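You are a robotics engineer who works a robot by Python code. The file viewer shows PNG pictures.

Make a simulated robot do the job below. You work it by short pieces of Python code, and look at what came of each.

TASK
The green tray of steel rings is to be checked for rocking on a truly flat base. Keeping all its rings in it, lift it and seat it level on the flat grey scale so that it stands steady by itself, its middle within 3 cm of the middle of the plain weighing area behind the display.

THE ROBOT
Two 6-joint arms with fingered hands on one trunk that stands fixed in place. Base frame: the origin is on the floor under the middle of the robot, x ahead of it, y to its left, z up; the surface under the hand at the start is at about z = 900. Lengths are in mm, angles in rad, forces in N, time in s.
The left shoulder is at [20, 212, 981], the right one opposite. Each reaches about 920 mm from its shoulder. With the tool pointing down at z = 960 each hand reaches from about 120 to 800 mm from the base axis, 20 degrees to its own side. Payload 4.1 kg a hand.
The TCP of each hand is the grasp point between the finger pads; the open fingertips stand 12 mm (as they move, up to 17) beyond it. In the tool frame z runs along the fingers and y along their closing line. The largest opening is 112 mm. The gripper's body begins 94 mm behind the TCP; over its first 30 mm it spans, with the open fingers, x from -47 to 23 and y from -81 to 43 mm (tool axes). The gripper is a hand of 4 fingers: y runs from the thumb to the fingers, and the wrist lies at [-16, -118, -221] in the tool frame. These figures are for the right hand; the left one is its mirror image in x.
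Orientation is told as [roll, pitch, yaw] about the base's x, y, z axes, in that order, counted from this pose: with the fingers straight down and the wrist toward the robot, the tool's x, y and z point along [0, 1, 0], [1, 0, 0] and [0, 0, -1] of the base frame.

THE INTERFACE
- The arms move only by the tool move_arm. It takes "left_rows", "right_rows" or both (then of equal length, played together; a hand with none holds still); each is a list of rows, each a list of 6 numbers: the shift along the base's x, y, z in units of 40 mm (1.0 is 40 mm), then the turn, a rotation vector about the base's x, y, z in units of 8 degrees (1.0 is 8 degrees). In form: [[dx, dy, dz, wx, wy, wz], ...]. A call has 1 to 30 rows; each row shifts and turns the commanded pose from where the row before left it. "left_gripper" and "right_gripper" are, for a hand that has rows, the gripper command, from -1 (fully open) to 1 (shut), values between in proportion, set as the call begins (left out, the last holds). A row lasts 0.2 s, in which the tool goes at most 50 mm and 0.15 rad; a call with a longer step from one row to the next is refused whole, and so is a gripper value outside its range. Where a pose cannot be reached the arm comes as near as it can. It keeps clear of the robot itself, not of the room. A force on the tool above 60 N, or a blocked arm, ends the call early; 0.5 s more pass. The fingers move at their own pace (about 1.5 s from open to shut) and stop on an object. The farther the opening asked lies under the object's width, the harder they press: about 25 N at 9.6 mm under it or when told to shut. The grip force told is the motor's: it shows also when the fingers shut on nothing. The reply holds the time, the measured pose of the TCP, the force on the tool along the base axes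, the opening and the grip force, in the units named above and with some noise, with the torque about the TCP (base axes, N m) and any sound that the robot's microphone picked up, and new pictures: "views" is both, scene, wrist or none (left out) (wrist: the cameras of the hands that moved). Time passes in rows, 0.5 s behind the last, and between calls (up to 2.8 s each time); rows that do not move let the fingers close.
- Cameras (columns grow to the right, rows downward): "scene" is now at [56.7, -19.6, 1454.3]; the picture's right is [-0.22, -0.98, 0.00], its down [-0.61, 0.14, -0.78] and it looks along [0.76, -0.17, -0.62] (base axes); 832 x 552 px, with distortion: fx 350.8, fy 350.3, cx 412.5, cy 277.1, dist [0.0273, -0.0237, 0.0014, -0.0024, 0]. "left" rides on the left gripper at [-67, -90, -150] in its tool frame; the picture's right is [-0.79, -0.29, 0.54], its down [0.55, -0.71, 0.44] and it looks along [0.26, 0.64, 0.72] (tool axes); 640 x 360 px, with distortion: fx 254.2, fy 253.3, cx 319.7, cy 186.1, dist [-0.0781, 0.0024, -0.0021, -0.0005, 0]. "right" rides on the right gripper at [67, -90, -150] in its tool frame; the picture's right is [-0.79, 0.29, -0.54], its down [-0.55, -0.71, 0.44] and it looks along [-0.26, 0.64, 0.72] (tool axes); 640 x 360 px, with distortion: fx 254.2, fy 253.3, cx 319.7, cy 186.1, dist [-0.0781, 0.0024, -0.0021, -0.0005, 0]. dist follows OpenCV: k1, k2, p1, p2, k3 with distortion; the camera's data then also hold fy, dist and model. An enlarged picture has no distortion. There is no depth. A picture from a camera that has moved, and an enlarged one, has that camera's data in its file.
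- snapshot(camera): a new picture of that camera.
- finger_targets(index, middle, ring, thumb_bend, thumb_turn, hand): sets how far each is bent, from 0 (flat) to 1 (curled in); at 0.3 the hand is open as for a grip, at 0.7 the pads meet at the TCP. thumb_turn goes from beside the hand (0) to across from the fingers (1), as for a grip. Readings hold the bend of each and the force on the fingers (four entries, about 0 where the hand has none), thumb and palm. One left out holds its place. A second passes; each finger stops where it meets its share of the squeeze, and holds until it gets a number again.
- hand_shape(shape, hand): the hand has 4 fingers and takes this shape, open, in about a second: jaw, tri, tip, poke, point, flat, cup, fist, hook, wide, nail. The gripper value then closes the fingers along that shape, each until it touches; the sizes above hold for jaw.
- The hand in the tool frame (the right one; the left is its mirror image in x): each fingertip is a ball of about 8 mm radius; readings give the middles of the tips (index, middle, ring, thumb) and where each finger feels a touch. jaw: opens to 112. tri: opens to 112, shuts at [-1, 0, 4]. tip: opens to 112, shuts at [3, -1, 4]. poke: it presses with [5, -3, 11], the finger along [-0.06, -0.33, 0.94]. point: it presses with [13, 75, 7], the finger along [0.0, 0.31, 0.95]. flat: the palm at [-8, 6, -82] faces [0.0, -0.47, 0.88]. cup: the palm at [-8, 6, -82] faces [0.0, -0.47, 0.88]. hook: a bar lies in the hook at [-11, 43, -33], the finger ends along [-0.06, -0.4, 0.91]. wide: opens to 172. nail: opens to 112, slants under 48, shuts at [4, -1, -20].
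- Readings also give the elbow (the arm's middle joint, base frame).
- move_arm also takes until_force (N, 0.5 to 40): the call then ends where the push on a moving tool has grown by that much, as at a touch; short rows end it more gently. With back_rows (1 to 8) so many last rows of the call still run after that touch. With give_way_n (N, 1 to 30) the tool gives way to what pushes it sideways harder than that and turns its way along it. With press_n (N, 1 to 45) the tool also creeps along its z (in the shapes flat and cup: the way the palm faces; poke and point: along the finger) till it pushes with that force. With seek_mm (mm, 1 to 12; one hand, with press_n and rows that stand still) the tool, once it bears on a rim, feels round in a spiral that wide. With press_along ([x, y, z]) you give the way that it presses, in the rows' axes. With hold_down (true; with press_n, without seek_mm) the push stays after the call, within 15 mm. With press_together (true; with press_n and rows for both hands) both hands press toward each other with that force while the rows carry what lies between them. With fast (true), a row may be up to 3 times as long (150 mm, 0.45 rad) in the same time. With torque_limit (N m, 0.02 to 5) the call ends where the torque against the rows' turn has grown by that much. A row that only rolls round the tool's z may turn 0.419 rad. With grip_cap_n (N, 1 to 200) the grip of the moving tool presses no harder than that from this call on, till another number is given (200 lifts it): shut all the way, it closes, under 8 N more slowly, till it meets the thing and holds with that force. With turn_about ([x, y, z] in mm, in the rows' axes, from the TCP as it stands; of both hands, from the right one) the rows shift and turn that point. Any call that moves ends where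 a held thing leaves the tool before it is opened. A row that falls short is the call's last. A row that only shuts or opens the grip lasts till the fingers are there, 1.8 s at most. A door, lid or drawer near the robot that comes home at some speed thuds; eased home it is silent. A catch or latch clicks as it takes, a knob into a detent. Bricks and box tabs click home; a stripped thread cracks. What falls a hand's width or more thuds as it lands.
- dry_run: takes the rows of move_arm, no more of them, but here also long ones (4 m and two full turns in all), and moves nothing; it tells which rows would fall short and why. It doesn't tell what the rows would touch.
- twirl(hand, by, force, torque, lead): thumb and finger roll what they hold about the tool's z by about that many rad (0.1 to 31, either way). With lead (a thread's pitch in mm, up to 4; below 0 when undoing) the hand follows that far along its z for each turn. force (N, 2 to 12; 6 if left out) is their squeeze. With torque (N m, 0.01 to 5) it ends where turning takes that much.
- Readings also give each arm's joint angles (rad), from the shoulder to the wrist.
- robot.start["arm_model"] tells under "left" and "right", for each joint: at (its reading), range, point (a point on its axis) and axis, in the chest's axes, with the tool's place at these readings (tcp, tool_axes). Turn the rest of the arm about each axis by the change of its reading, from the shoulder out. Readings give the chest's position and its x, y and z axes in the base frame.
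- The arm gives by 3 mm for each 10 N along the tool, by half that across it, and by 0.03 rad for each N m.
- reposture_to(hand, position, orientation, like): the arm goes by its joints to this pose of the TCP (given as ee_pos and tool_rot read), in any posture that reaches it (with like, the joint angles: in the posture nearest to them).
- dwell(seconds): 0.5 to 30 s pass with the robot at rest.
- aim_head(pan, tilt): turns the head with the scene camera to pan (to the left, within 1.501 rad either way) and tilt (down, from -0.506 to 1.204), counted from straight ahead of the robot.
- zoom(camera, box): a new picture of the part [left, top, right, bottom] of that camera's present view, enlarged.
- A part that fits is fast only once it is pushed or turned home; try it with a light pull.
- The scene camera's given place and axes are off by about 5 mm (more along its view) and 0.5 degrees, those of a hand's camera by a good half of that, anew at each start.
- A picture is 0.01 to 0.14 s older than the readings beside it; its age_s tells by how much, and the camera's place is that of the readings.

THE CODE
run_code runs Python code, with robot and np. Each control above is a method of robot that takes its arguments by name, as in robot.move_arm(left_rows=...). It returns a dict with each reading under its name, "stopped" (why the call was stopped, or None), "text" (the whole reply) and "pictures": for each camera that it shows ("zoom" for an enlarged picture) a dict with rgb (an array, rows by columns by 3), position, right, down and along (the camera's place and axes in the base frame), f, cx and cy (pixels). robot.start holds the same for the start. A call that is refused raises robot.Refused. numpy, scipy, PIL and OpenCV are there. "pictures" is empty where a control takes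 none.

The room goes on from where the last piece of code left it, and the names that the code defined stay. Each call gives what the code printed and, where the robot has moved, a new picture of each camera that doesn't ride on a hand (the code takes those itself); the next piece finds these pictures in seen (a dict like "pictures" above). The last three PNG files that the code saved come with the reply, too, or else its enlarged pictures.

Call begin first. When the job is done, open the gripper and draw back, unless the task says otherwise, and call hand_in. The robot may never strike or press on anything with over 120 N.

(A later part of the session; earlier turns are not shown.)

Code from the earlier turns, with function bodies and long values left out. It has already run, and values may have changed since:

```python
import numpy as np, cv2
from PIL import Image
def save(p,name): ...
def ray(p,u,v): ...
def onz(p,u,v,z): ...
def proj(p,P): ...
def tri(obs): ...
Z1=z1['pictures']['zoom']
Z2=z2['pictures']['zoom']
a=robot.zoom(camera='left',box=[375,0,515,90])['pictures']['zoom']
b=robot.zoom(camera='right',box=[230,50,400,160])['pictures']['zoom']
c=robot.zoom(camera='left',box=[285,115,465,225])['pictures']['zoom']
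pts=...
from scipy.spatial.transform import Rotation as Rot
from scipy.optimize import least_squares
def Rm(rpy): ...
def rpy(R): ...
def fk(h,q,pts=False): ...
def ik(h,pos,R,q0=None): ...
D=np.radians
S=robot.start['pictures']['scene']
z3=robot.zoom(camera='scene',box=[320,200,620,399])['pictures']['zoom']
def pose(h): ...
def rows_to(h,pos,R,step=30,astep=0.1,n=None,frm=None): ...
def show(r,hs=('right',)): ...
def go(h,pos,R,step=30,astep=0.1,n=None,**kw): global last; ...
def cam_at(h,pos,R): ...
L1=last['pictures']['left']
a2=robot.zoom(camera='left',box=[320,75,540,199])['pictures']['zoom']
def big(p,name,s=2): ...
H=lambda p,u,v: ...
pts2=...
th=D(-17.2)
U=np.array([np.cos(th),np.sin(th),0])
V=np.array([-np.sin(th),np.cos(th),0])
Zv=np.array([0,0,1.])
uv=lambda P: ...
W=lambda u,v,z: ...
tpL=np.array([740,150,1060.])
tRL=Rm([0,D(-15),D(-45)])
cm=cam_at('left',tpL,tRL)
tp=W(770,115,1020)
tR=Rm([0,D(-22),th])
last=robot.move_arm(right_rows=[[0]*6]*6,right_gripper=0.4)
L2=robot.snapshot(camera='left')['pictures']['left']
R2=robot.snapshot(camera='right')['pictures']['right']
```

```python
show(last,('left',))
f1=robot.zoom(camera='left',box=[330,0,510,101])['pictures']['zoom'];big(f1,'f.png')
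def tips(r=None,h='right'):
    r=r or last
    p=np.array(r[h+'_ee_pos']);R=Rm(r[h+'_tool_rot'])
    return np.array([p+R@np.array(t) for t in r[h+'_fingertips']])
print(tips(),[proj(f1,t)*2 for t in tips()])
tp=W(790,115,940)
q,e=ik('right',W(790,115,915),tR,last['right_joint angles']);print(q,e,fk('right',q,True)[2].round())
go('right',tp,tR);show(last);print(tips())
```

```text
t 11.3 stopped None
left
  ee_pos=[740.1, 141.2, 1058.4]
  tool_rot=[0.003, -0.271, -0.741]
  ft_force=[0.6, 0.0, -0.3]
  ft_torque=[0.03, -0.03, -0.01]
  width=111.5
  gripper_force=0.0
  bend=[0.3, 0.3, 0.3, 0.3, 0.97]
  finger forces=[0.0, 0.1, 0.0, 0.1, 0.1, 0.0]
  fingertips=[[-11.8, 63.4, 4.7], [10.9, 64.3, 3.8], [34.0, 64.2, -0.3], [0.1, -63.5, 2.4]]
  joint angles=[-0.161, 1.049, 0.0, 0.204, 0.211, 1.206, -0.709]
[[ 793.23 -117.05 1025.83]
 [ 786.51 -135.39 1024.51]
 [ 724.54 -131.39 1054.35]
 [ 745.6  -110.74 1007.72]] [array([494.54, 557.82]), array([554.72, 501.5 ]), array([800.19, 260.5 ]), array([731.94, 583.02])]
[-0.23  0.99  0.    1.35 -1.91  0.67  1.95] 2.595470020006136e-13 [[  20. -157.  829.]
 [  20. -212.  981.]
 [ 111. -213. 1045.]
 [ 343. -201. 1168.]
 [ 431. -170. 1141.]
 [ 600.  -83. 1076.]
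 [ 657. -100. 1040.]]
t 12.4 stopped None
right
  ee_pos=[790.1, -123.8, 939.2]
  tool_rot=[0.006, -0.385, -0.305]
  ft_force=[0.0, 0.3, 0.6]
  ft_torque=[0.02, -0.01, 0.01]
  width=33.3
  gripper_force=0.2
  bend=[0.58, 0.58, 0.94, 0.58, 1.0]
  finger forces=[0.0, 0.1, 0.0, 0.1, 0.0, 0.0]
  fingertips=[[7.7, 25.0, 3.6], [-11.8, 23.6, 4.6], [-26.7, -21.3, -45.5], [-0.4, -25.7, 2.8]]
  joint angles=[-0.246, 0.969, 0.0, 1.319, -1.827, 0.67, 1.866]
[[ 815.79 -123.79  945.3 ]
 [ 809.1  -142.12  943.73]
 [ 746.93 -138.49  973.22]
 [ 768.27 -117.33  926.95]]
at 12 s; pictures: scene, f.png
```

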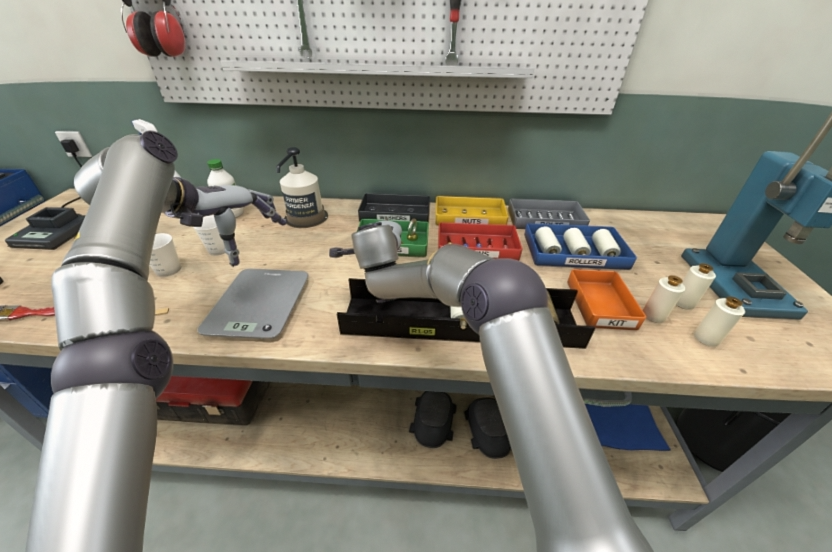

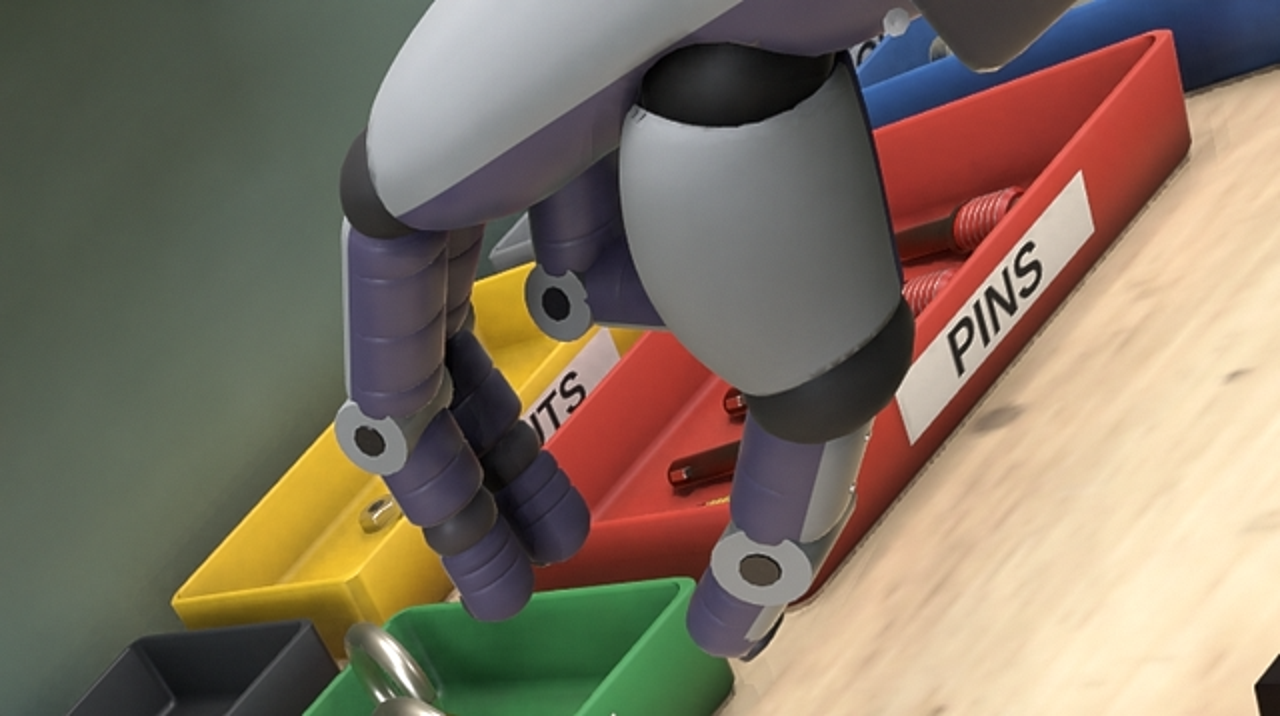

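```python
last=robot.move_arm(right_rows=[[0,0,-2/40,0,0,0]]*18,until_force=2.0);show(last);print(tips())
last=robot.dwell(seconds=0.5);show(last);print(tips())
f2=robot.zoom(camera='left',box=[330,50,530,162])['pictures']['zoom'];big(f2,'f.png')
print([proj(f2,t)*2 for t in tips()])
T2=tips()
p,R=pose('right')
go('right',p+[0,0,25],R);show(last)
```

```text
t 15.1 stopped stopped in row 11 (right hand): the force on the tool changed by as much as was asked; the commanded pose now lies on the row's line, as far along as the tool got
right
  ee_pos=[791.0, -124.9, 922.7]
  tool_rot=[0.005, -0.383, -0.304]
  ft_force=[-1.1, -0.7, -0.2]
  ft_torque=[0.04, 0.04, -0.05]
  width=33.4
  gripper_force=0.0
  bend=[0.58, 0.58, 0.94, 0.58, 1.0]
  finger forces=[0.0, 0.0, 0.1, 0.0, 0.5, 0.1]
  fingertips=[[7.7, 25.0, 3.6], [-11.8, 23.6, 4.6], [-26.7, -21.3, -45.5], [0.2, -25.5, 3.7]]
  joint angles=[-0.23, 0.99, 0.0, 1.33, -1.876, 0.667, 1.915]
[[ 816.71 -124.88  928.74]
 [ 810.02 -143.21  927.2 ]
 [ 747.91 -139.6   956.82]
 [ 769.82 -118.03  909.74]]
t 15.6 stopped None
right
  ee_pos=[791.7, -124.2, 922.9]
  tool_rot=[0.005, -0.383, -0.302]
  ft_force=[0.0, 0.8, 0.8]
  ft_torque=[0.03, 0.0, 0.01]
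  width=33.4
  gripper_force=0.1
  bend=[0.58, 0.58, 0.94, 0.58, 1.0]
  finger forces=[0.1, 0.0, 0.1, 0.0, 0.4, 0.1]
  fingertips=[[7.7, 25.0, 3.6], [-11.8, 23.6, 4.6], [-26.7, -21.3, -45.5], [0.2, -25.5, 3.7]]
  joint angles=[-0.23, 0.991, 0.0, 1.325, -1.873, 0.665, 1.911]
[[ 817.41 -124.12  928.94]
 [ 810.76 -142.47  927.4 ]
 [ 748.64 -138.99  957.02]
 [ 770.5  -117.37  909.94]]
[array([522.79, 509.1 ]), array([570.34, 463.39]), array([771.83, 337.21]), array([711.98, 556.45])]
t 16.2 stopped None
right
  ee_pos=[791.4, -123.4, 948.8]
  tool_rot=[0.005, -0.382, -0.304]
  ft_force=[0.6, -0.3, -0.4]
  ft_torque=[0.03, 0.02, 0.01]
  width=33.4
  gripper_force=0.2
  bend=[0.58, 0.58, 0.94, 0.58, 1.0]
  finger forces=[0.0, 0.0, 0.0, 0.1, 0.0, 0.0]
  fingertips=[[7.7, 25.0, 3.6], [-11.8, 23.6, 4.6], [-26.7, -21.3, -45.5], [0.2, -25.6, 3.4]]
  joint angles=[-0.255, 0.967, 0.0, 1.3, -1.791, 0.67, 1.827]
at 16 s; pictures: scene, f.png
```

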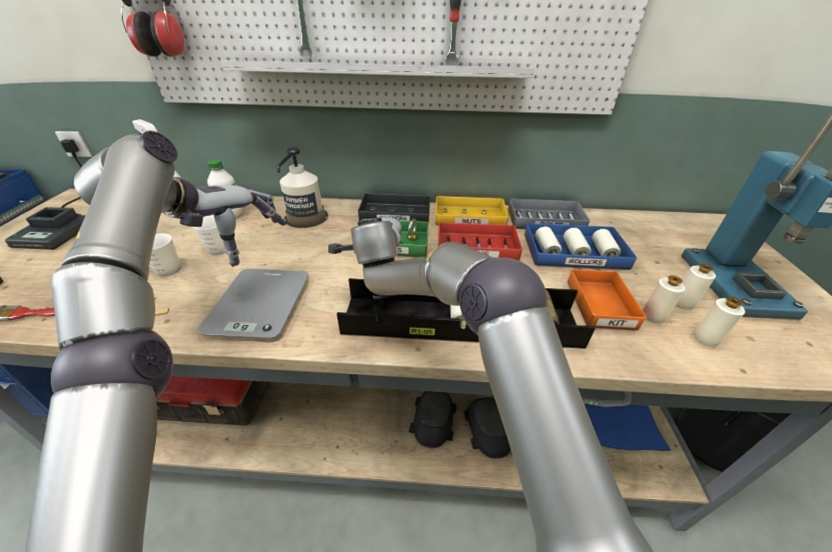

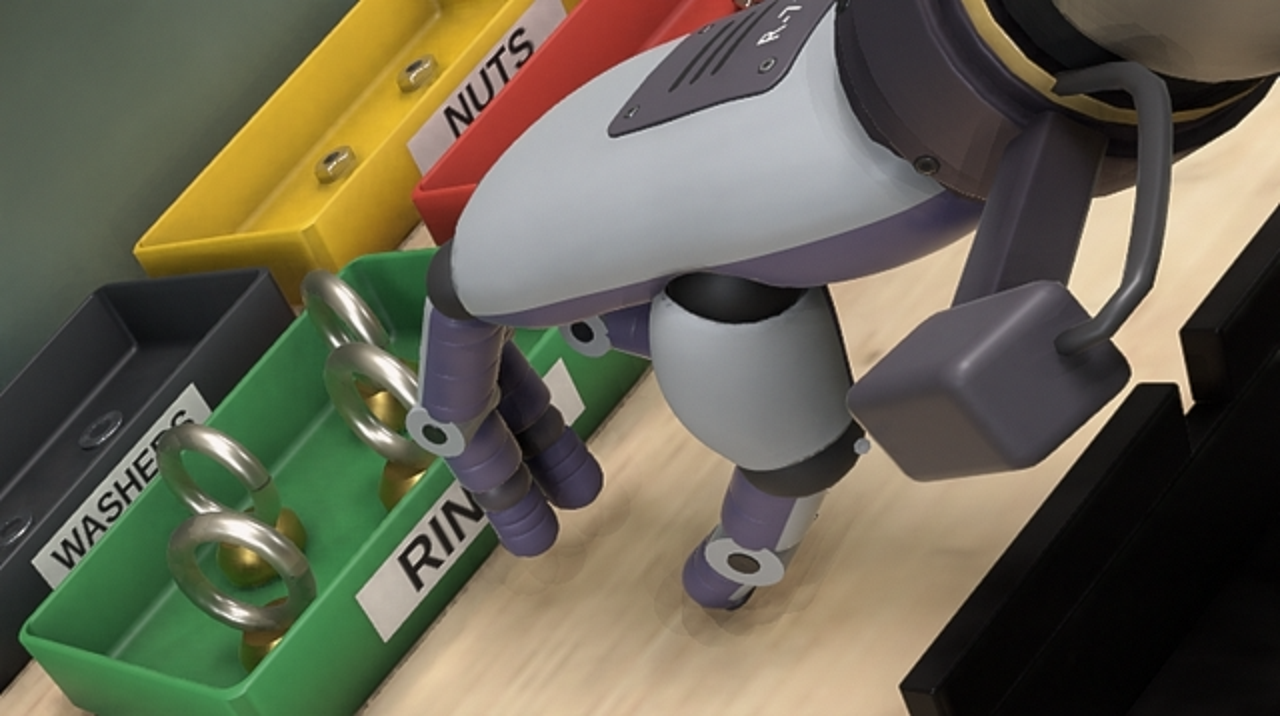

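```python
T1=np.array([[793.23,-117.05,1025.83],[786.51,-135.39,1024.51],[724.54,-131.39,1054.35],[745.6,-110.74,1007.72]])
for p in (a,c,a2,f1,f2,L1,L2): p['cam']='left'
for p in (b,R2): p['cam']='right'
for p in (Z1,Z2,z3,S): p['cam']='scene'
def corr(p,x):
    A=np.array([p['right'],p['down'],p['along']],float).T
    A2=A@Rot.from_rotvec(x[3:]/1000).as_matrix()
    q=dict(p);q['position']=np.array(p['position'])+A@x[:3];q['right'],q['down'],q['along']=A2.T
    return q
obs={k:list(v) for k,v in pts.items() if k not in('H','T') and not k.startswith('disp') and not k.startswith('ring') and not k.startswith('red')}
for k,v in pts2.items():
    if k in obs: obs[k].append(v[0])
for k,(u,v) in {'label TL':(357,594),'label BL':(386,642),'label TR':(561,360),'label BR':(586,410),'FL top':(232,699),'BL top':(20,637),'BR top':(357,254),'wash lab TL':(32,560),'wash lab TR':(193,383)}.items(): obs[k].append(H(f2,u,v))
for k,(u,v) in {'label TL':(491,433),'label BL':(473,455),'label TR':(631,513),'FL top':(424,373),'FL bot':(398,415),'BL top':(491,290),'wash lab TL':(541,304)}.items(): obs[k].append(H(R2,u,v))
for k in ('disp BL','disp TL','disp TR','disp BR','T','H'): obs[k]=list(pts[k])
obs['H'].append(H(L2,692,597))
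fixed=[(T1[0],H(f1,497,585)),(T1[1],H(f1,555,528)),(T1[3],H(f1,727,620)),(T2[0],H(f2,527,527)),(T2[1],H(f2,573,478)),(T2[3],H(f2,713,577)),(T1[0],H(R2,630,425)),(T1[1],H(R2,670,453))]
keys=list(obs);cams=['left','right','scene']
def res(x):
    cx={c_:x[6*i:6*i+6] for i,c_ in enumerate(cams)};P=x[18:].reshape(-1,3);r=[]
    for c_ in cams:
        s=(3,5.) if c_!='scene' else (5,8.7)
        r+=list(cx[c_][:3]/s[0])+list(cx[c_][3:]/s[1])
    def e(Pt,ob,sig):
        p,u,v=ob;o,d=ray(corr(p,cx[p['cam']]),u,v);w=Pt-o
        return list((w-d*(w@d))/sig)
    for k,Pt in zip(keys,P):
        for ob in obs[k]: r+=e(Pt,ob,1.5 if ('lab' in k or 'disp' in k or k in('T','H')) else 3)
        if k.endswith('bot'): r.append((Pt[2]-901.5)/1.5)
    zs=[P[keys.index(k)][2] for k in ('disp BL','disp TL','disp TR','disp BR','H')]
    r+=list((np.array(zs)-np.mean(zs))/0.5)
    for Pt,ob in fixed: r+=e(Pt,ob,2)
    return np.array(r)
x0=np.r_[np.zeros(18),np.concatenate([tri(obs[k])[0] for k in keys])]
s=least_squares(res,x0);CX={c_:s.x[6*i:6*i+6] for i,c_ in enumerate(cams)}
print(CX,np.sqrt(np.mean(s.fun**2)))
PP=dict(zip(keys,s.x[18:].reshape(-1,3)))
for k in keys: print(k,PP[k].round(1),uv(PP[k]).round(1))
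C=lambda p,cam=None:corr(p,CX[cam or p['cam']])
for k in ('ring1 top','ring2 top','ring3 top','ring4 top'):
    P,e=tri([(C(p),u,v) for p,u,v in pts[k]+pts2[k][:1]]);print(k,uv(P).round(1),np.array(e))
P,e=tri([(C(p),u,v) for p,u,v in [H(f2,240,570),(Z1,243,318),H(a2,410,470),(a,212,222)]]);print('ring1 c',uv(P),e)
P,e=tri([(C(p),u,v) for p,u,v in [H(f2,385,402),(Z1,402,325),H(a2,614,308),(a,318,162)]]);print('ring3 c',uv(P),e)
P,e=tri([(C(p),u,v) for p,u,v in [H(f2,217,478),(Z1,335,270),H(a2,428,345),(a,243,158)]]);print('ring2 c',uv(P),e)
```

```text
{'left': array([-0.99, -4.64, -4.3 , -3.02, -2.29, -1.21]), 'right': array([ 1.18, -1.19, -2.18, -0.21, -4.39,  1.64]), 'scene': array([ 4.68, -3.94, 11.42, -0.37,  7.2 ,  0.12])} 0.3537589732771552
FL top [880.2 -55.2 937.3] [857.2 207.6 937.3]
FR top [ 823.1 -245.2  936.4] [858.8   9.2 936.4]
BR top [ 941.7 -280.1  938.4] [982.4  10.9 938.4]
BL top [1002.3  -91.3  936. ] [984.5 209.2 936. ]
FL bot [880.  -55.6 901.2] [857.1 207.1 901.2]
FR bot [ 822.1 -242.8  901.3] [857.1  11.2 901.3]
label TL [ 861.7 -100.6  931. ] [852.9 158.7 931. ]
label BR [ 832.6 -196.1  911. ] [853.4  58.9 911. ]
label BL [861.  -99.8 911.4] [852.  159.3 911.4]
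label TR [ 833.5 -196.5  930.6] [854.3  58.7 930.6]
wash FL top [1052.7  -86.6  937.3] [1031.2  228.6  937.3]
wash BL top [1169.7 -121.2  938.9] [1153.2  230.1  938.9]
wash lab TL [1034.7 -140.9  929.7] [1030.   171.4  929.7]
wash lab TR [1005.  -237.4  930.1] [1030.2   70.4  930.1]
disp BL [627.5 227.9 927. ] [532.  403.2 927. ]
disp TL [650.5 221.2 927. ] [556.  403.7 927. ]
disp TR [632.6 164.5 927. ] [555.7 344.2 927. ]
disp BR [610.1 171.  927. ] [532.3 343.8 927. ]
T [615.6 144.  928.3] [545.4 319.6 928.3]
H [801.2 162.7 927. ] [717.3 392.4 927. ]
ring1 top [895.5 167.2 967. ] [0.84 1.18 0.79 1.45]
ring2 top [950.4 129.2 964.4] [0.52 1.49 1.25 0.77]
ring3 top [902.5  89.5 963.6] [0.63 1.28 0.97 0.56]
ring4 top [954.9  50.8 962.5] [0.87 1.49 0.95 0.5 ]
ring1 c [891.28 165.82 942.85] [0.104696368773549, 1.850652175996655, 1.3237417335582575, 0.5701143217263207]
ring3 c [892.51  91.73 942.74] [0.30614027108791325, 1.157726135025206, 1.4870669686604683, 0.19921391646447842]
ring2 c [942.34 129.38 942.09] [0.24278785634115266, 0.6005969360809496, 1.028021259564821, 0.5310850490069138]
at 16 s; pictures: none, as the robot has not moved
```

```python
go('right',W(790,121,975),tR)
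last=robot.move_arm(right_rows=[[0]*6]*5,right_gripper=0.94);show(last)
f3=robot.zoom(camera='left',box=[355,55,485,128])['pictures']['zoom'];big(f3,'f.png');f3['cam']='left'
g3=robot.zoom(camera='right',box=[240,120,460,320])['pictures']['zoom'];big(g3,'g.png');g3['cam']='right'
print([proj(C(f3),t)*2 for t in tips()],[proj(C(g3),t)*2 for t in tips()])
P3=pose('right')
```

```text
t 19.0 stopped None
right
  ee_pos=[788.6, -116.0, 974.0]
  tool_rot=[0.005, -0.383, -0.305]
  ft_force=[0.0, -0.8, 0.0]
  ft_torque=[0.02, 0.01, 0.01]
  width=2.1
  gripper_force=0.0
  bend=[0.68, 0.69, 0.94, 0.69, 1.0]
  finger forces=[0.1, 0.1, 0.0, 0.0, 0.1, 0.0]
  fingertips=[[7.1, 8.8, 4.9], [-10.9, 9.2, 3.9], [-26.6, -21.6, -45.0], [-0.2, -9.6, 3.5]]
  joint angles=[-0.288, 0.949, 0.0, 1.262, -1.698, 0.686, 1.733]
[array([560.93, 571.33]), array([626.53, 488.74]), array([872.19, 221.39]), array([689.27, 569.49])] [array([483.52, 375.37]), array([550.15, 412.86]), array([734.67, 530.56]), array([486.81, 462.46])]
at 19 s; pictures: scene, f.png, g.png
```

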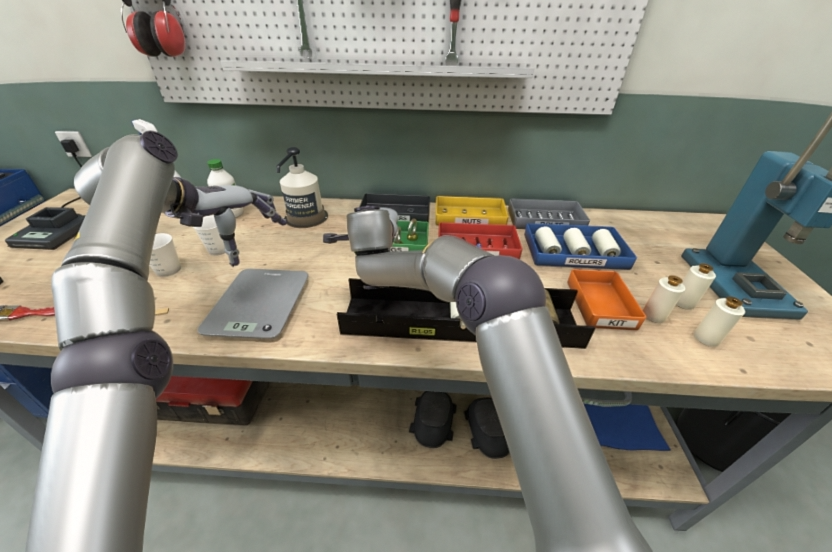

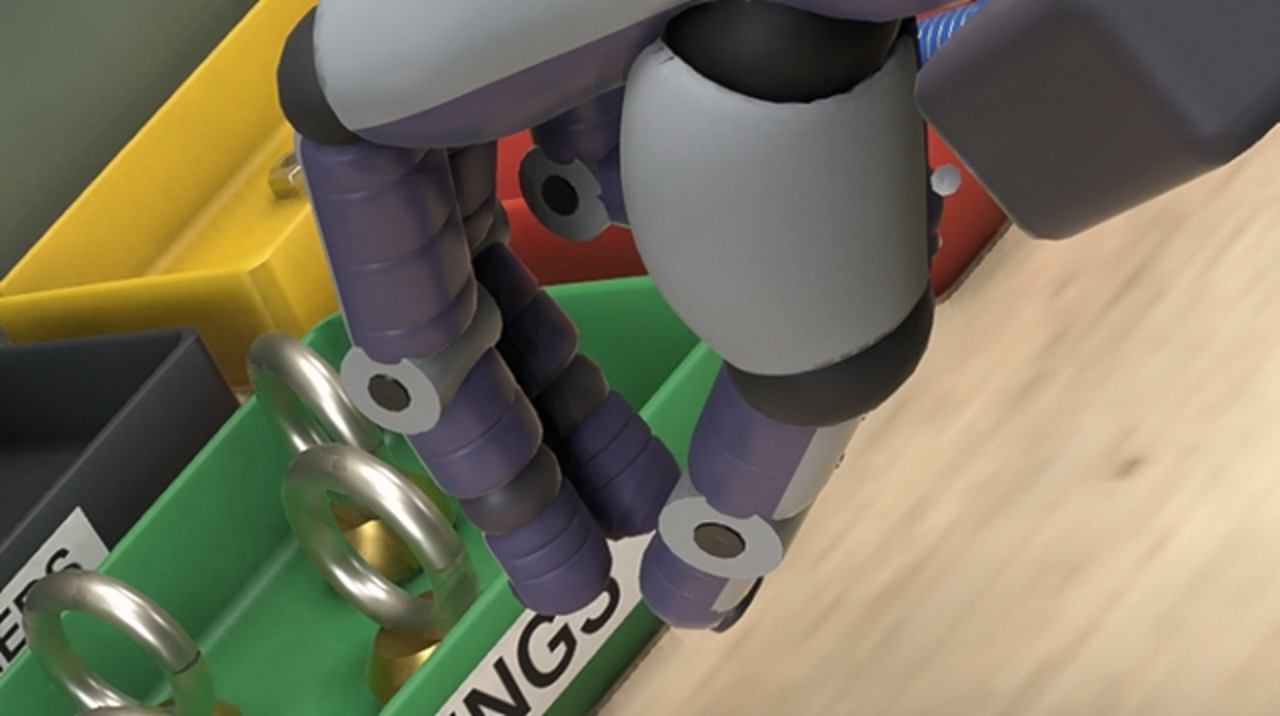

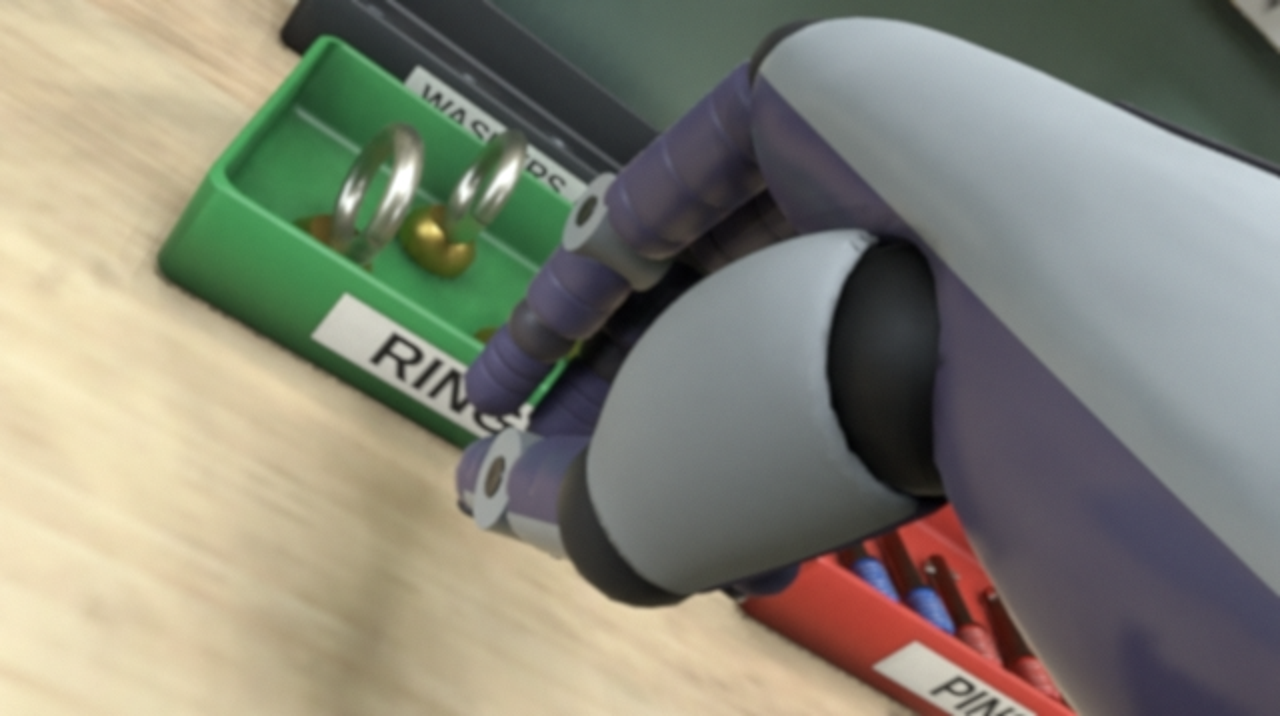

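```python
for k,(o1,o2) in {'tip':((560,565),(493,385)),'DIP':((510,490),(541,330)),'mid':((475,430),(578,290)),'PIPdisc':((389,393),(586,209)),'thumbdisc':((720,540),(495,475)),'thumbtip':((692,580),(490,470))}.items():
    P,e=tri([H(C(f3),*o1),H(C(g3),*o2)]);print(k,'tool',(P3[1].T@(P-P3[0])).round(1),'uv',uv(P).round(1),np.array(e))
```

```text
tip tool [ 1.6 12.9 11.4] uv [803.8 124.  968.3] [0.75 0.75]
DIP tool [ 1.1 22.4 -2.4] uv [807.5 123.3 984.6] [0.2 0.2]
mid tool [  1.4  27.6 -14.6] uv [807.8 123.6 997.9] [0.65 0.65]
PIPdisc tool [ 13.8  31.9 -32.4] uv [ 805.2  136.  1016.1] [0.61 0.61]
thumbdisc tool [  3.1 -17.6 -10. ] uv [767.6 125.5 976.7] [0.16 0.16]
thumbtip tool [-5.  -6.4 12.1] uv [786.2 117.5 960.4] [0.05 0.05]
at 19 s; pictures: none, as the robot has not moved
```

```python
o,d=ray(*H(C(f3),560,195));ot=P3[1].T@(o-P3[0]);dt=P3[1].T@d
for x in (-20,-25,-30): print((ot+dt*(x-ot[0])/dt[0]).round(1))
o,d=ray(*H(C(f3),389,393));ot=P3[1].T@(o-P3[0]);dt=P3[1].T@d
for x in (18,20,22): print('idx',(ot+dt*(x-ot[0])/dt[0]).round(1))
tR=Rm([0,D(-25),th])
last=robot.move_arm(right_rows=[[0]*6]*4,right_gripper=0.66)
go('right',W(800,123,990),tR)
go('right',W(853,123,985),tR,step=15)
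go('right',W(853,123,962),tR,step=8)
last=robot.dwell(seconds=0.5)
show(last);print([uv(t) for t in tips()])
def look(bl=[320,60,500,161],br=[240,120,460,320]):
    global fl,fr
    fl=robot.zoom(camera='left',box=bl)['pictures']['zoom'];big(fl,'f.png');fl['cam']='left'
    fr=robot.zoom(camera='right',box=br)['pictures']['zoom'];big(fr,'g.png');fr['cam']='right'
look()
```

```text
[-20.   24.3 -42.9]
[-25.   28.3 -37.7]
[-30.   32.4 -32.4]
idx [ 18.   27.7 -37. ]
idx [ 20.   25.8 -39.5]
idx [ 22.   23.8 -42.1]
t 24.1 stopped None
right
  ee_pos=[850.0, -135.1, 960.7]
  tool_rot=[-0.001, -0.436, -0.302]
  ft_force=[-0.9, -0.9, -0.9]
  ft_torque=[0.0, 0.03, -0.02]
  width=17.0
  gripper_force=0.1
  bend=[0.62, 0.63, 0.94, 0.64, 1.0]
  finger forces=[0.1, 0.1, 0.0, 0.1, 0.0, 0.1]
  fingertips=[[7.8, 18.4, 5.3], [-11.4, 17.2, 3.8], [-26.6, -21.6, -45.0], [-0.5, -17.2, 3.7]]
  joint angles=[-0.248, 1.173, 0.0, 0.834, -1.546, 0.646, 1.468]
[array([870.87, 130.05, 963.66]), array([869.11, 110.86, 964.53]), array([813.29,  95.81, 992.39]), array([837.91, 121.82, 950.08])]
at 24 s; pictures: scene, f.png, g.png
```

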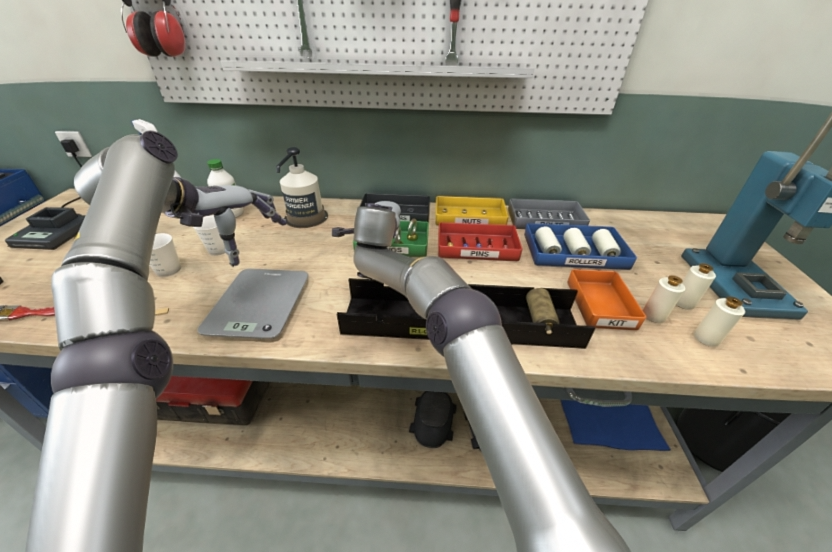

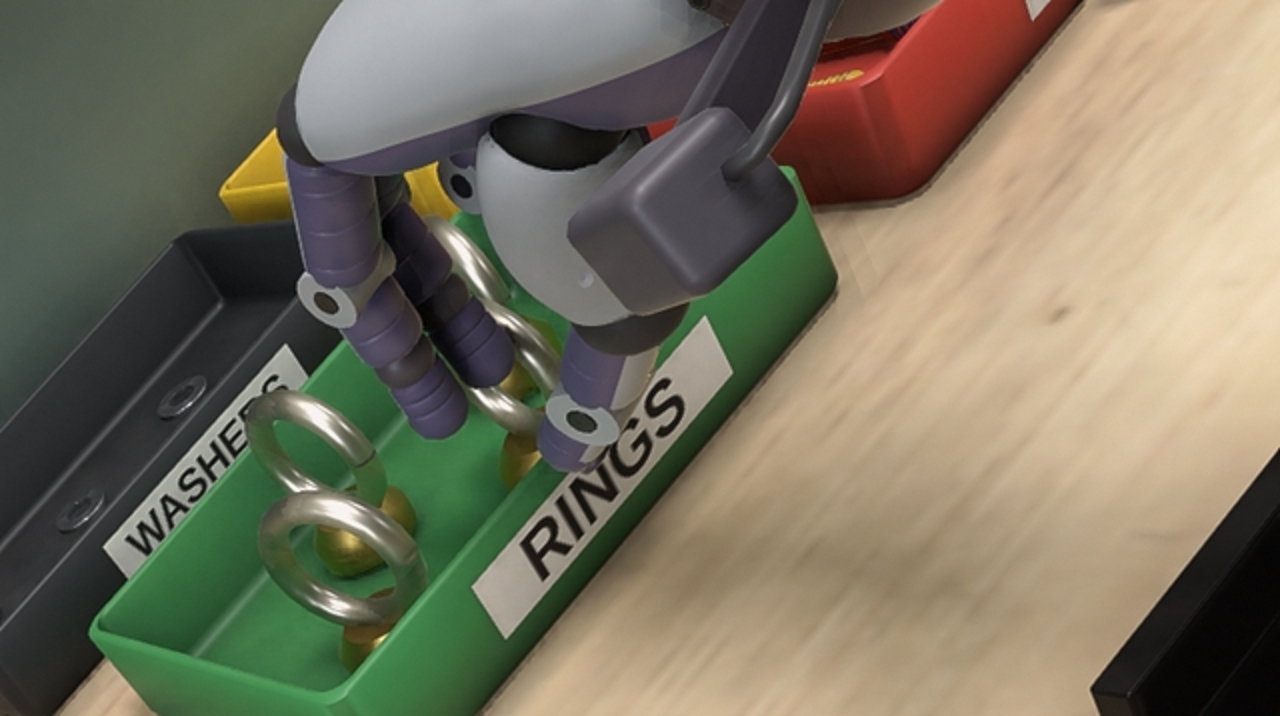

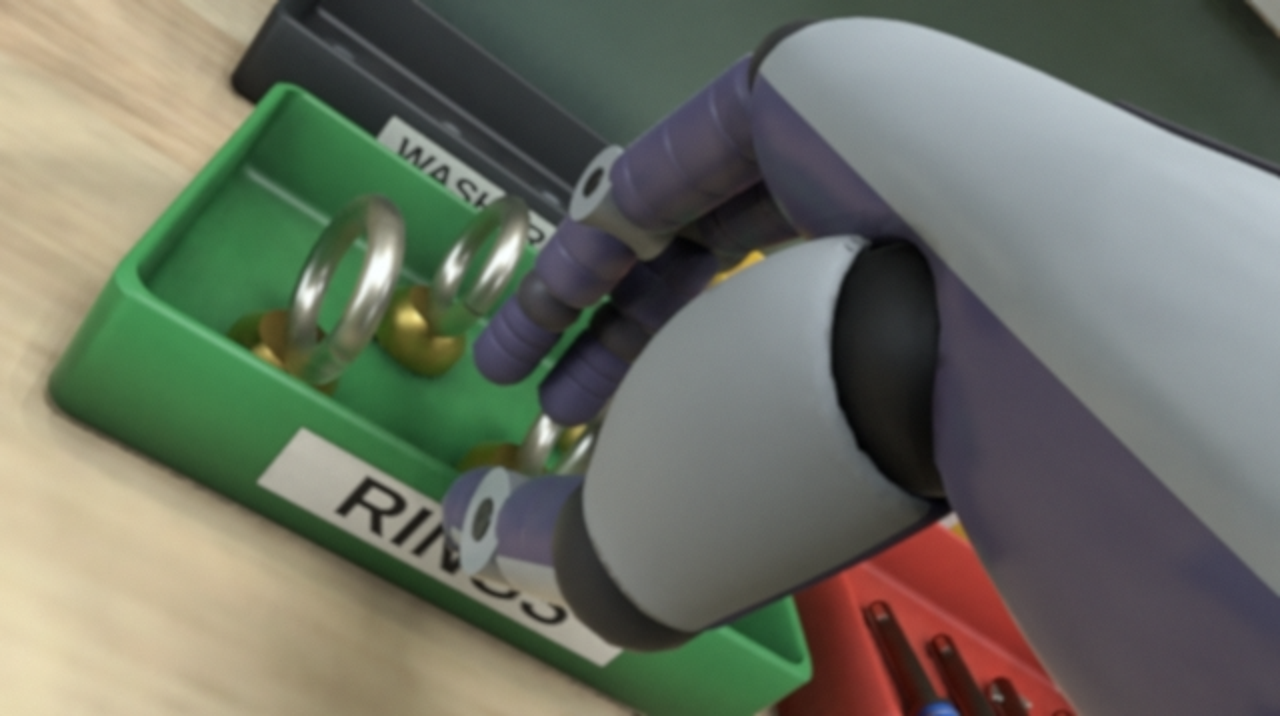

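```python
for k,(o1,o2) in {'labTL':((472,587),(304,429)),'labBL':((506,638),(257,483)),'labBR':((733,372),(603,666)),'idx':((436,410),(503,355)),'mid':((485,362),(568,396)),'FLtop':((335,700),(124,280))}.items():
    P,e=tri([H(C(fl),*o1),H(C(fr),*o2)]);print(k,'uv',uv(P).round(1),np.array(e))
go('right',W(853,123,938),tR,step=3,until_force=2.5)
show(last);print([uv(t) for t in tips()])
look()
```

```text
labTL uv [858.6 155.1 925.4] [0.83 0.83]
labBL uv [855.2 156.5 907.8] [1.03 1.03]
labBR uv [850.5  59.  913.2] [1.44 1.44]
idx uv [884.9 121.5 954.3] [0.85 0.85]
mid uv [890.9  97.5 949.8] [0.07 0.07]
FLtop uv [859.6 204.9 934.7] [0.36 0.36]
t 26.2 stopped None
right
  ee_pos=[853.1, -134.8, 938.7]
  tool_rot=[-0.001, -0.436, -0.302]
  ft_force=[0.2, -0.5, -0.4]
  ft_torque=[-0.02, 0.0, 0.0]
  width=17.0
  gripper_force=0.0
  bend=[0.62, 0.63, 0.94, 0.64, 1.0]
  finger forces=[0.0, 0.0, 0.0, 0.1, 0.0, 0.1]
  fingertips=[[7.8, 18.4, 5.3], [-11.4, 17.2, 3.8], [-26.6, -21.6, -45.0], [-0.5, -17.2, 3.7]]
  joint angles=[-0.227, 1.194, 0.0, 0.86, -1.618, 0.627, 1.546]
[array([873.74, 131.26, 941.66]), array([871.98, 112.06, 942.53]), array([816.17,  97.01, 970.39]), array([840.78, 123.02, 928.08])]
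at 26 s; pictures: scene, f.png, g.png
```

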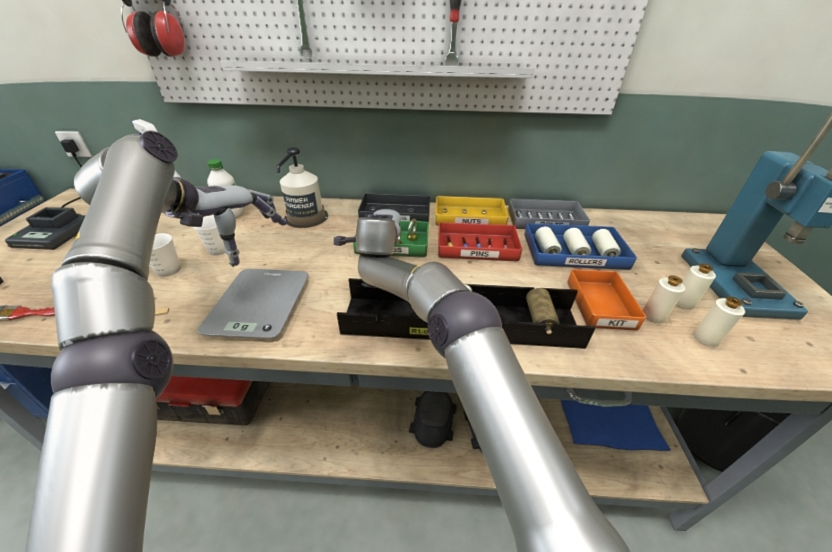

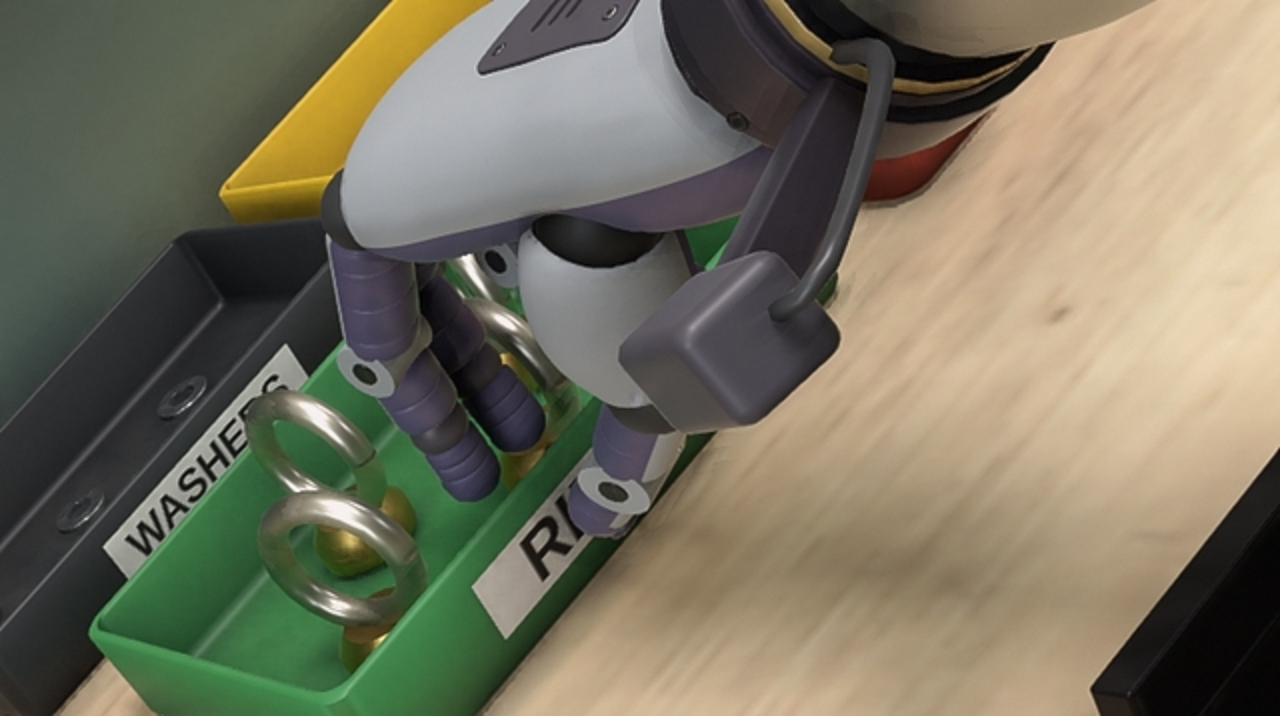

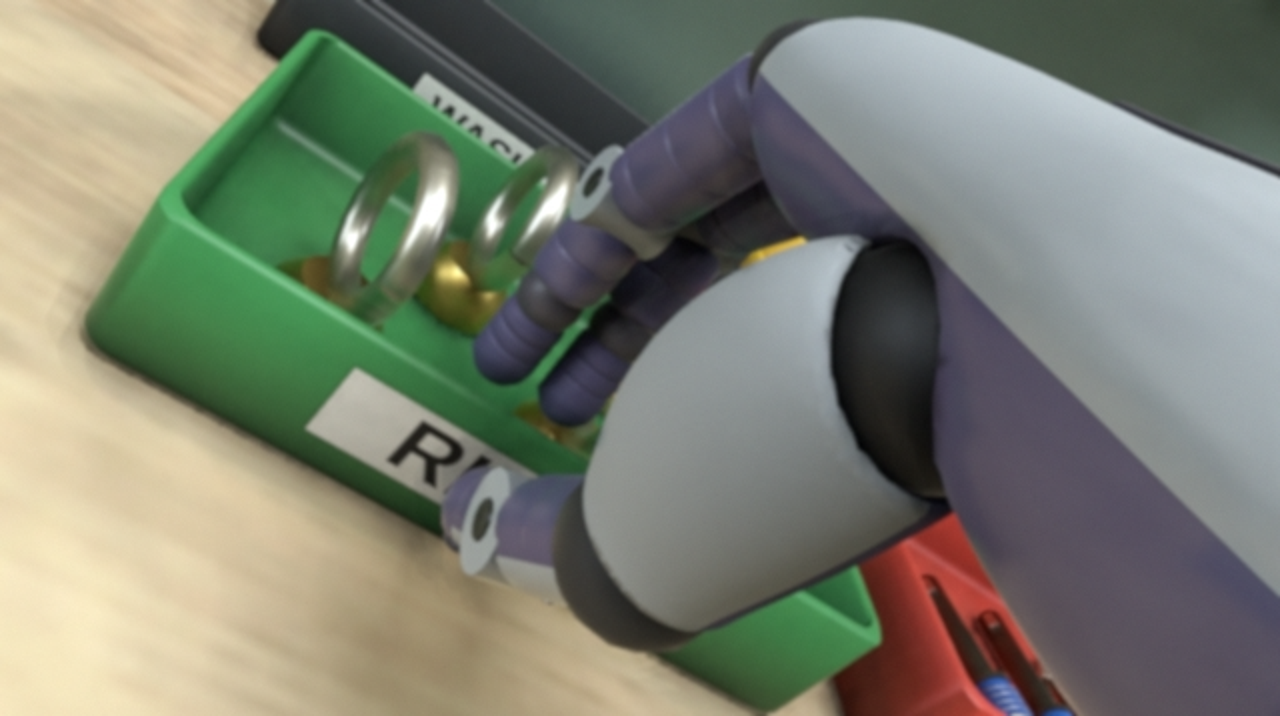

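```python
def rel(h,d,w=(0,0,0),n=1,tail=0,**kw):
    global last
    rows=[list(map(float,np.r_[np.array(d,float)/n/40,np.array(w,float)/n/D(8)]))]*n+[[0]*6]*tail
    last=robot.move_arm(**{h+'_rows':rows},**kw);return last
rel('right',W(-1.5,-0.5,-16.5),n=8,until_force=2.5)
show(last);print([uv(t) for t in tips()])
if not last['stopped']:
    rel('right',(0,0,0),n=4,right_gripper=0.82)
    show(last);print([uv(t) for t in tips()])
last=robot.dwell(seconds=2);F0=np.array(last['right_ft_force']);M0=np.array(last['right_ft_torque']);print(F0,M0)
look()
```

```text
t 28.1 stopped None
right
  ee_pos=[850.8, -136.0, 922.9]
  tool_rot=[-0.001, -0.436, -0.302]
  ft_force=[0.1, 1.0, 0.1]
  ft_torque=[0.01, 0.03, -0.03]
  width=17.0
  gripper_force=0.0
  bend=[0.62, 0.63, 0.94, 0.64, 1.0]
  finger forces=[0.0, 0.0, 0.0, 0.1, 0.1, 0.1]
  fingertips=[[7.8, 18.4, 5.3], [-11.4, 17.2, 3.8], [-26.6, -21.6, -45.0], [-0.5, -17.2, 3.7]]
  joint angles=[-0.211, 1.187, 0.0, 0.922, -1.705, 0.62, 1.644]
[array([871.9 , 129.43, 925.86]), array([870.14, 110.24, 926.73]), array([814.32,  95.19, 954.59]), array([838.94, 121.19, 912.28])]
t 29.6 stopped None
right
  ee_pos=[850.8, -135.8, 922.6]
  tool_rot=[-0.001, -0.436, -0.302]
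  ft_force=[-0.3, -0.3, -1.0]
  ft_torque=[0.0, 0.03, 0.04]
  width=12.3
  gripper_force=7.2
  bend=[0.69, 0.69, 1.0, 0.66, 1.0]
  finger forces=[1.2, 1.5, 0.0, 0.1, 2.6, 0.0]
  fingertips=[[7.0, 10.5, 3.2], [-11.6, 11.1, 3.4], [-27.4, -23.9, -56.4], [1.5, -7.8, 0.9]]
  joint angles=[-0.211, 1.187, 0.0, 0.922, -1.703, 0.618, 1.642]
[array([863.79, 128.84, 924.13]), array([864.38, 110.24, 924.22]), array([807.36,  94.6 , 963.66]), array([846.22, 123.37, 918.49])]
[-0.2 -0.4 -0.5] [0.   0.02 0.01]
at 32 s; pictures: scene, f.png, g.png
```

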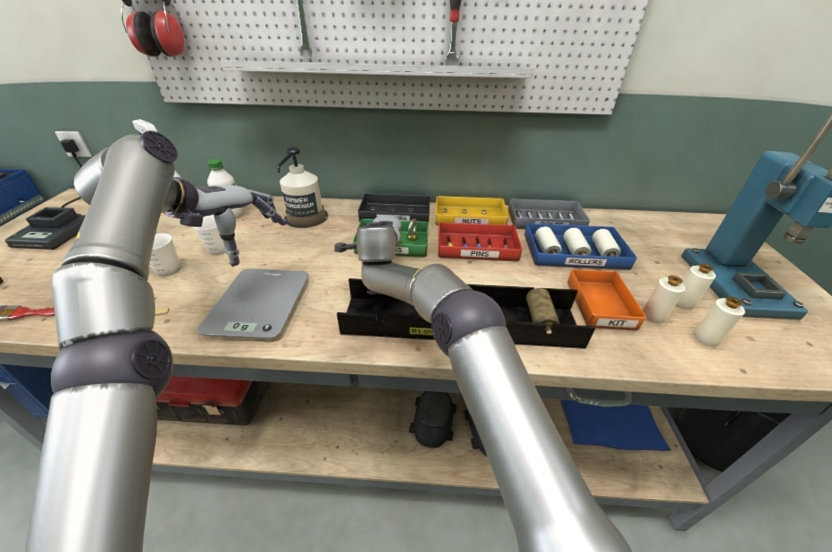

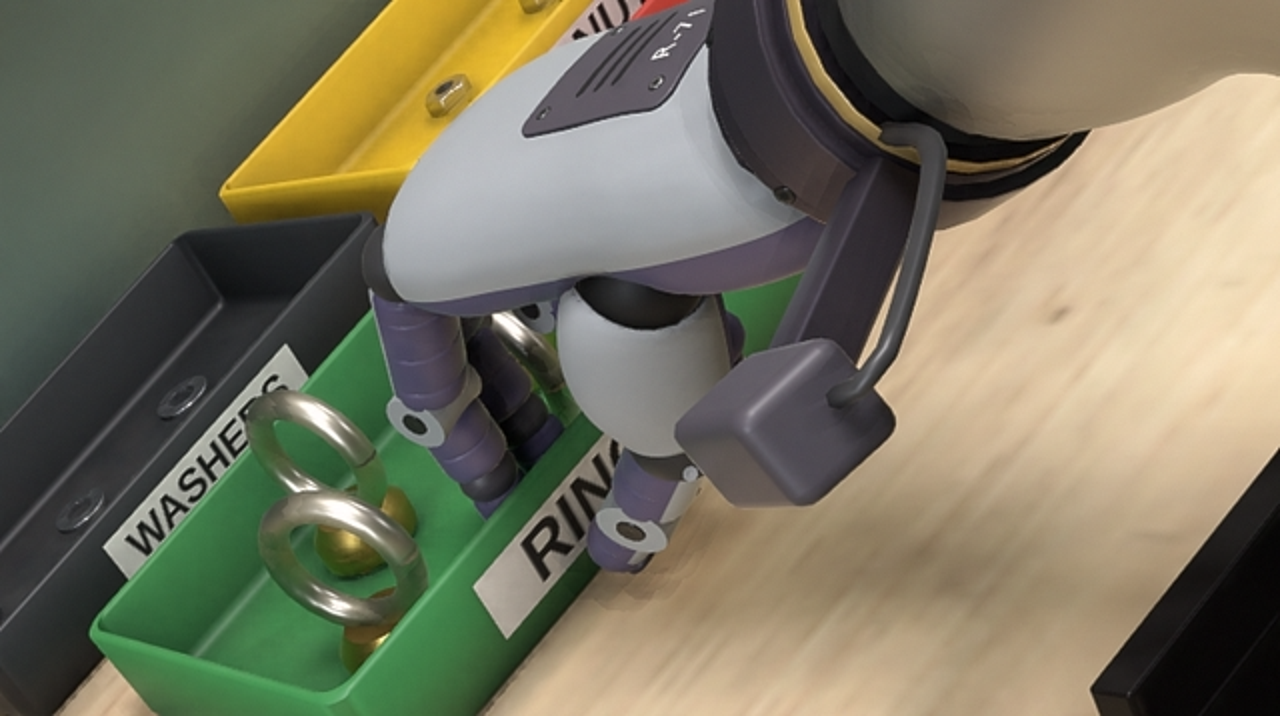

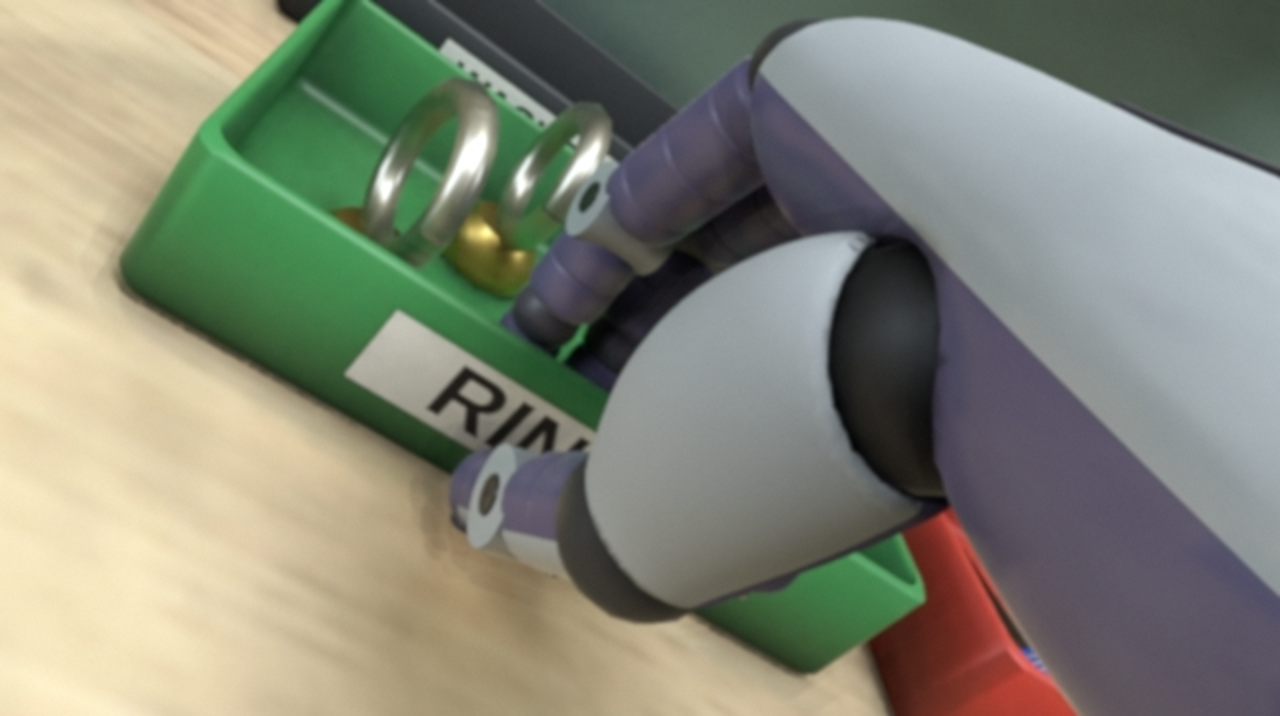

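```python
show(last)
REF_L,REF_R=fl,fr;REF_pose=pose('right')
rel('right',(0,0,0),n=6,right_gripper=1.0)
show(last);print([uv(t) for t in tips()])
last=robot.dwell(seconds=1.5);show(last);print([uv(t) for t in tips()])
look()
```

```text
t 31.6 stopped None
right
  ee_pos=[850.8, -135.9, 922.5]
  tool_rot=[-0.001, -0.436, -0.302]
  ft_force=[-0.2, -0.4, -0.5]
  ft_torque=[0.0, 0.02, 0.01]
  width=8.2
  gripper_force=0.0
  bend=[0.66, 0.66, 0.94, 0.67, 1.0]
  finger forces=[0.0, 0.1, 0.0, 0.0, 0.0, 0.1]
  fingertips=[[7.2, 13.5, 4.9], [-10.3, 13.0, 3.3], [-27.0, -21.5, -44.7], [0.2, -14.0, 4.1]]
  joint angles=[-0.211, 1.187, 0.0, 0.922, -1.705, 0.62, 1.644]
t 34.0 stopped None
right
  ee_pos=[849.9, -135.5, 922.6]
  tool_rot=[0.0, -0.427, -0.302]
  ft_force=[0.0, -0.8, -0.6]
  ft_torque=[0.06, 0.26, -0.03]
  width=0.3
  gripper_force=25.2
  bend=[0.7, 0.7, 1.0, 0.7, 1.0]
  finger forces=[14.8, 10.3, 0.0, 0.0, 25.1, 0.0]
  fingertips=[[6.6, 7.6, 4.1], [-10.7, 8.3, 3.5], [-27.0, -24.0, -63.1], [-0.6, -8.2, 2.7]]
  joint angles=[-0.215, 1.19, 0.0, 0.909, -1.676, 0.62, 1.618]
[array([860.59, 128.47, 922.02]), array([860.94, 111.17, 922.85]), array([803.93,  94.97, 970.09]), array([845.61, 121.29, 916.75])]
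t 35.5 stopped None
right
  ee_pos=[849.9, -135.2, 922.6]
  tool_rot=[0.0, -0.427, -0.302]
  ft_force=[-0.7, -0.6, 0.5]
  ft_torque=[0.12, 0.27, 0.03]
  width=0.4
  gripper_force=25.5
  bend=[0.7, 0.7, 1.0, 0.7, 1.0]
  finger forces=[14.8, 10.2, 0.0, 0.0, 24.9, 0.0]
  fingertips=[[6.6, 7.6, 4.1], [-10.7, 8.3, 3.5], [-27.0, -24.0, -63.1], [-0.6, -8.2, 2.7]]
  joint angles=[-0.215, 1.19, 0.0, 0.909, -1.677, 0.62, 1.618]
[array([860.5 , 128.75, 922.02]), array([860.86, 111.45, 922.85]), array([803.84,  95.26, 970.09]), array([845.52, 121.58, 916.75])]
at 35 s; pictures: scene, f.png, g.png
```

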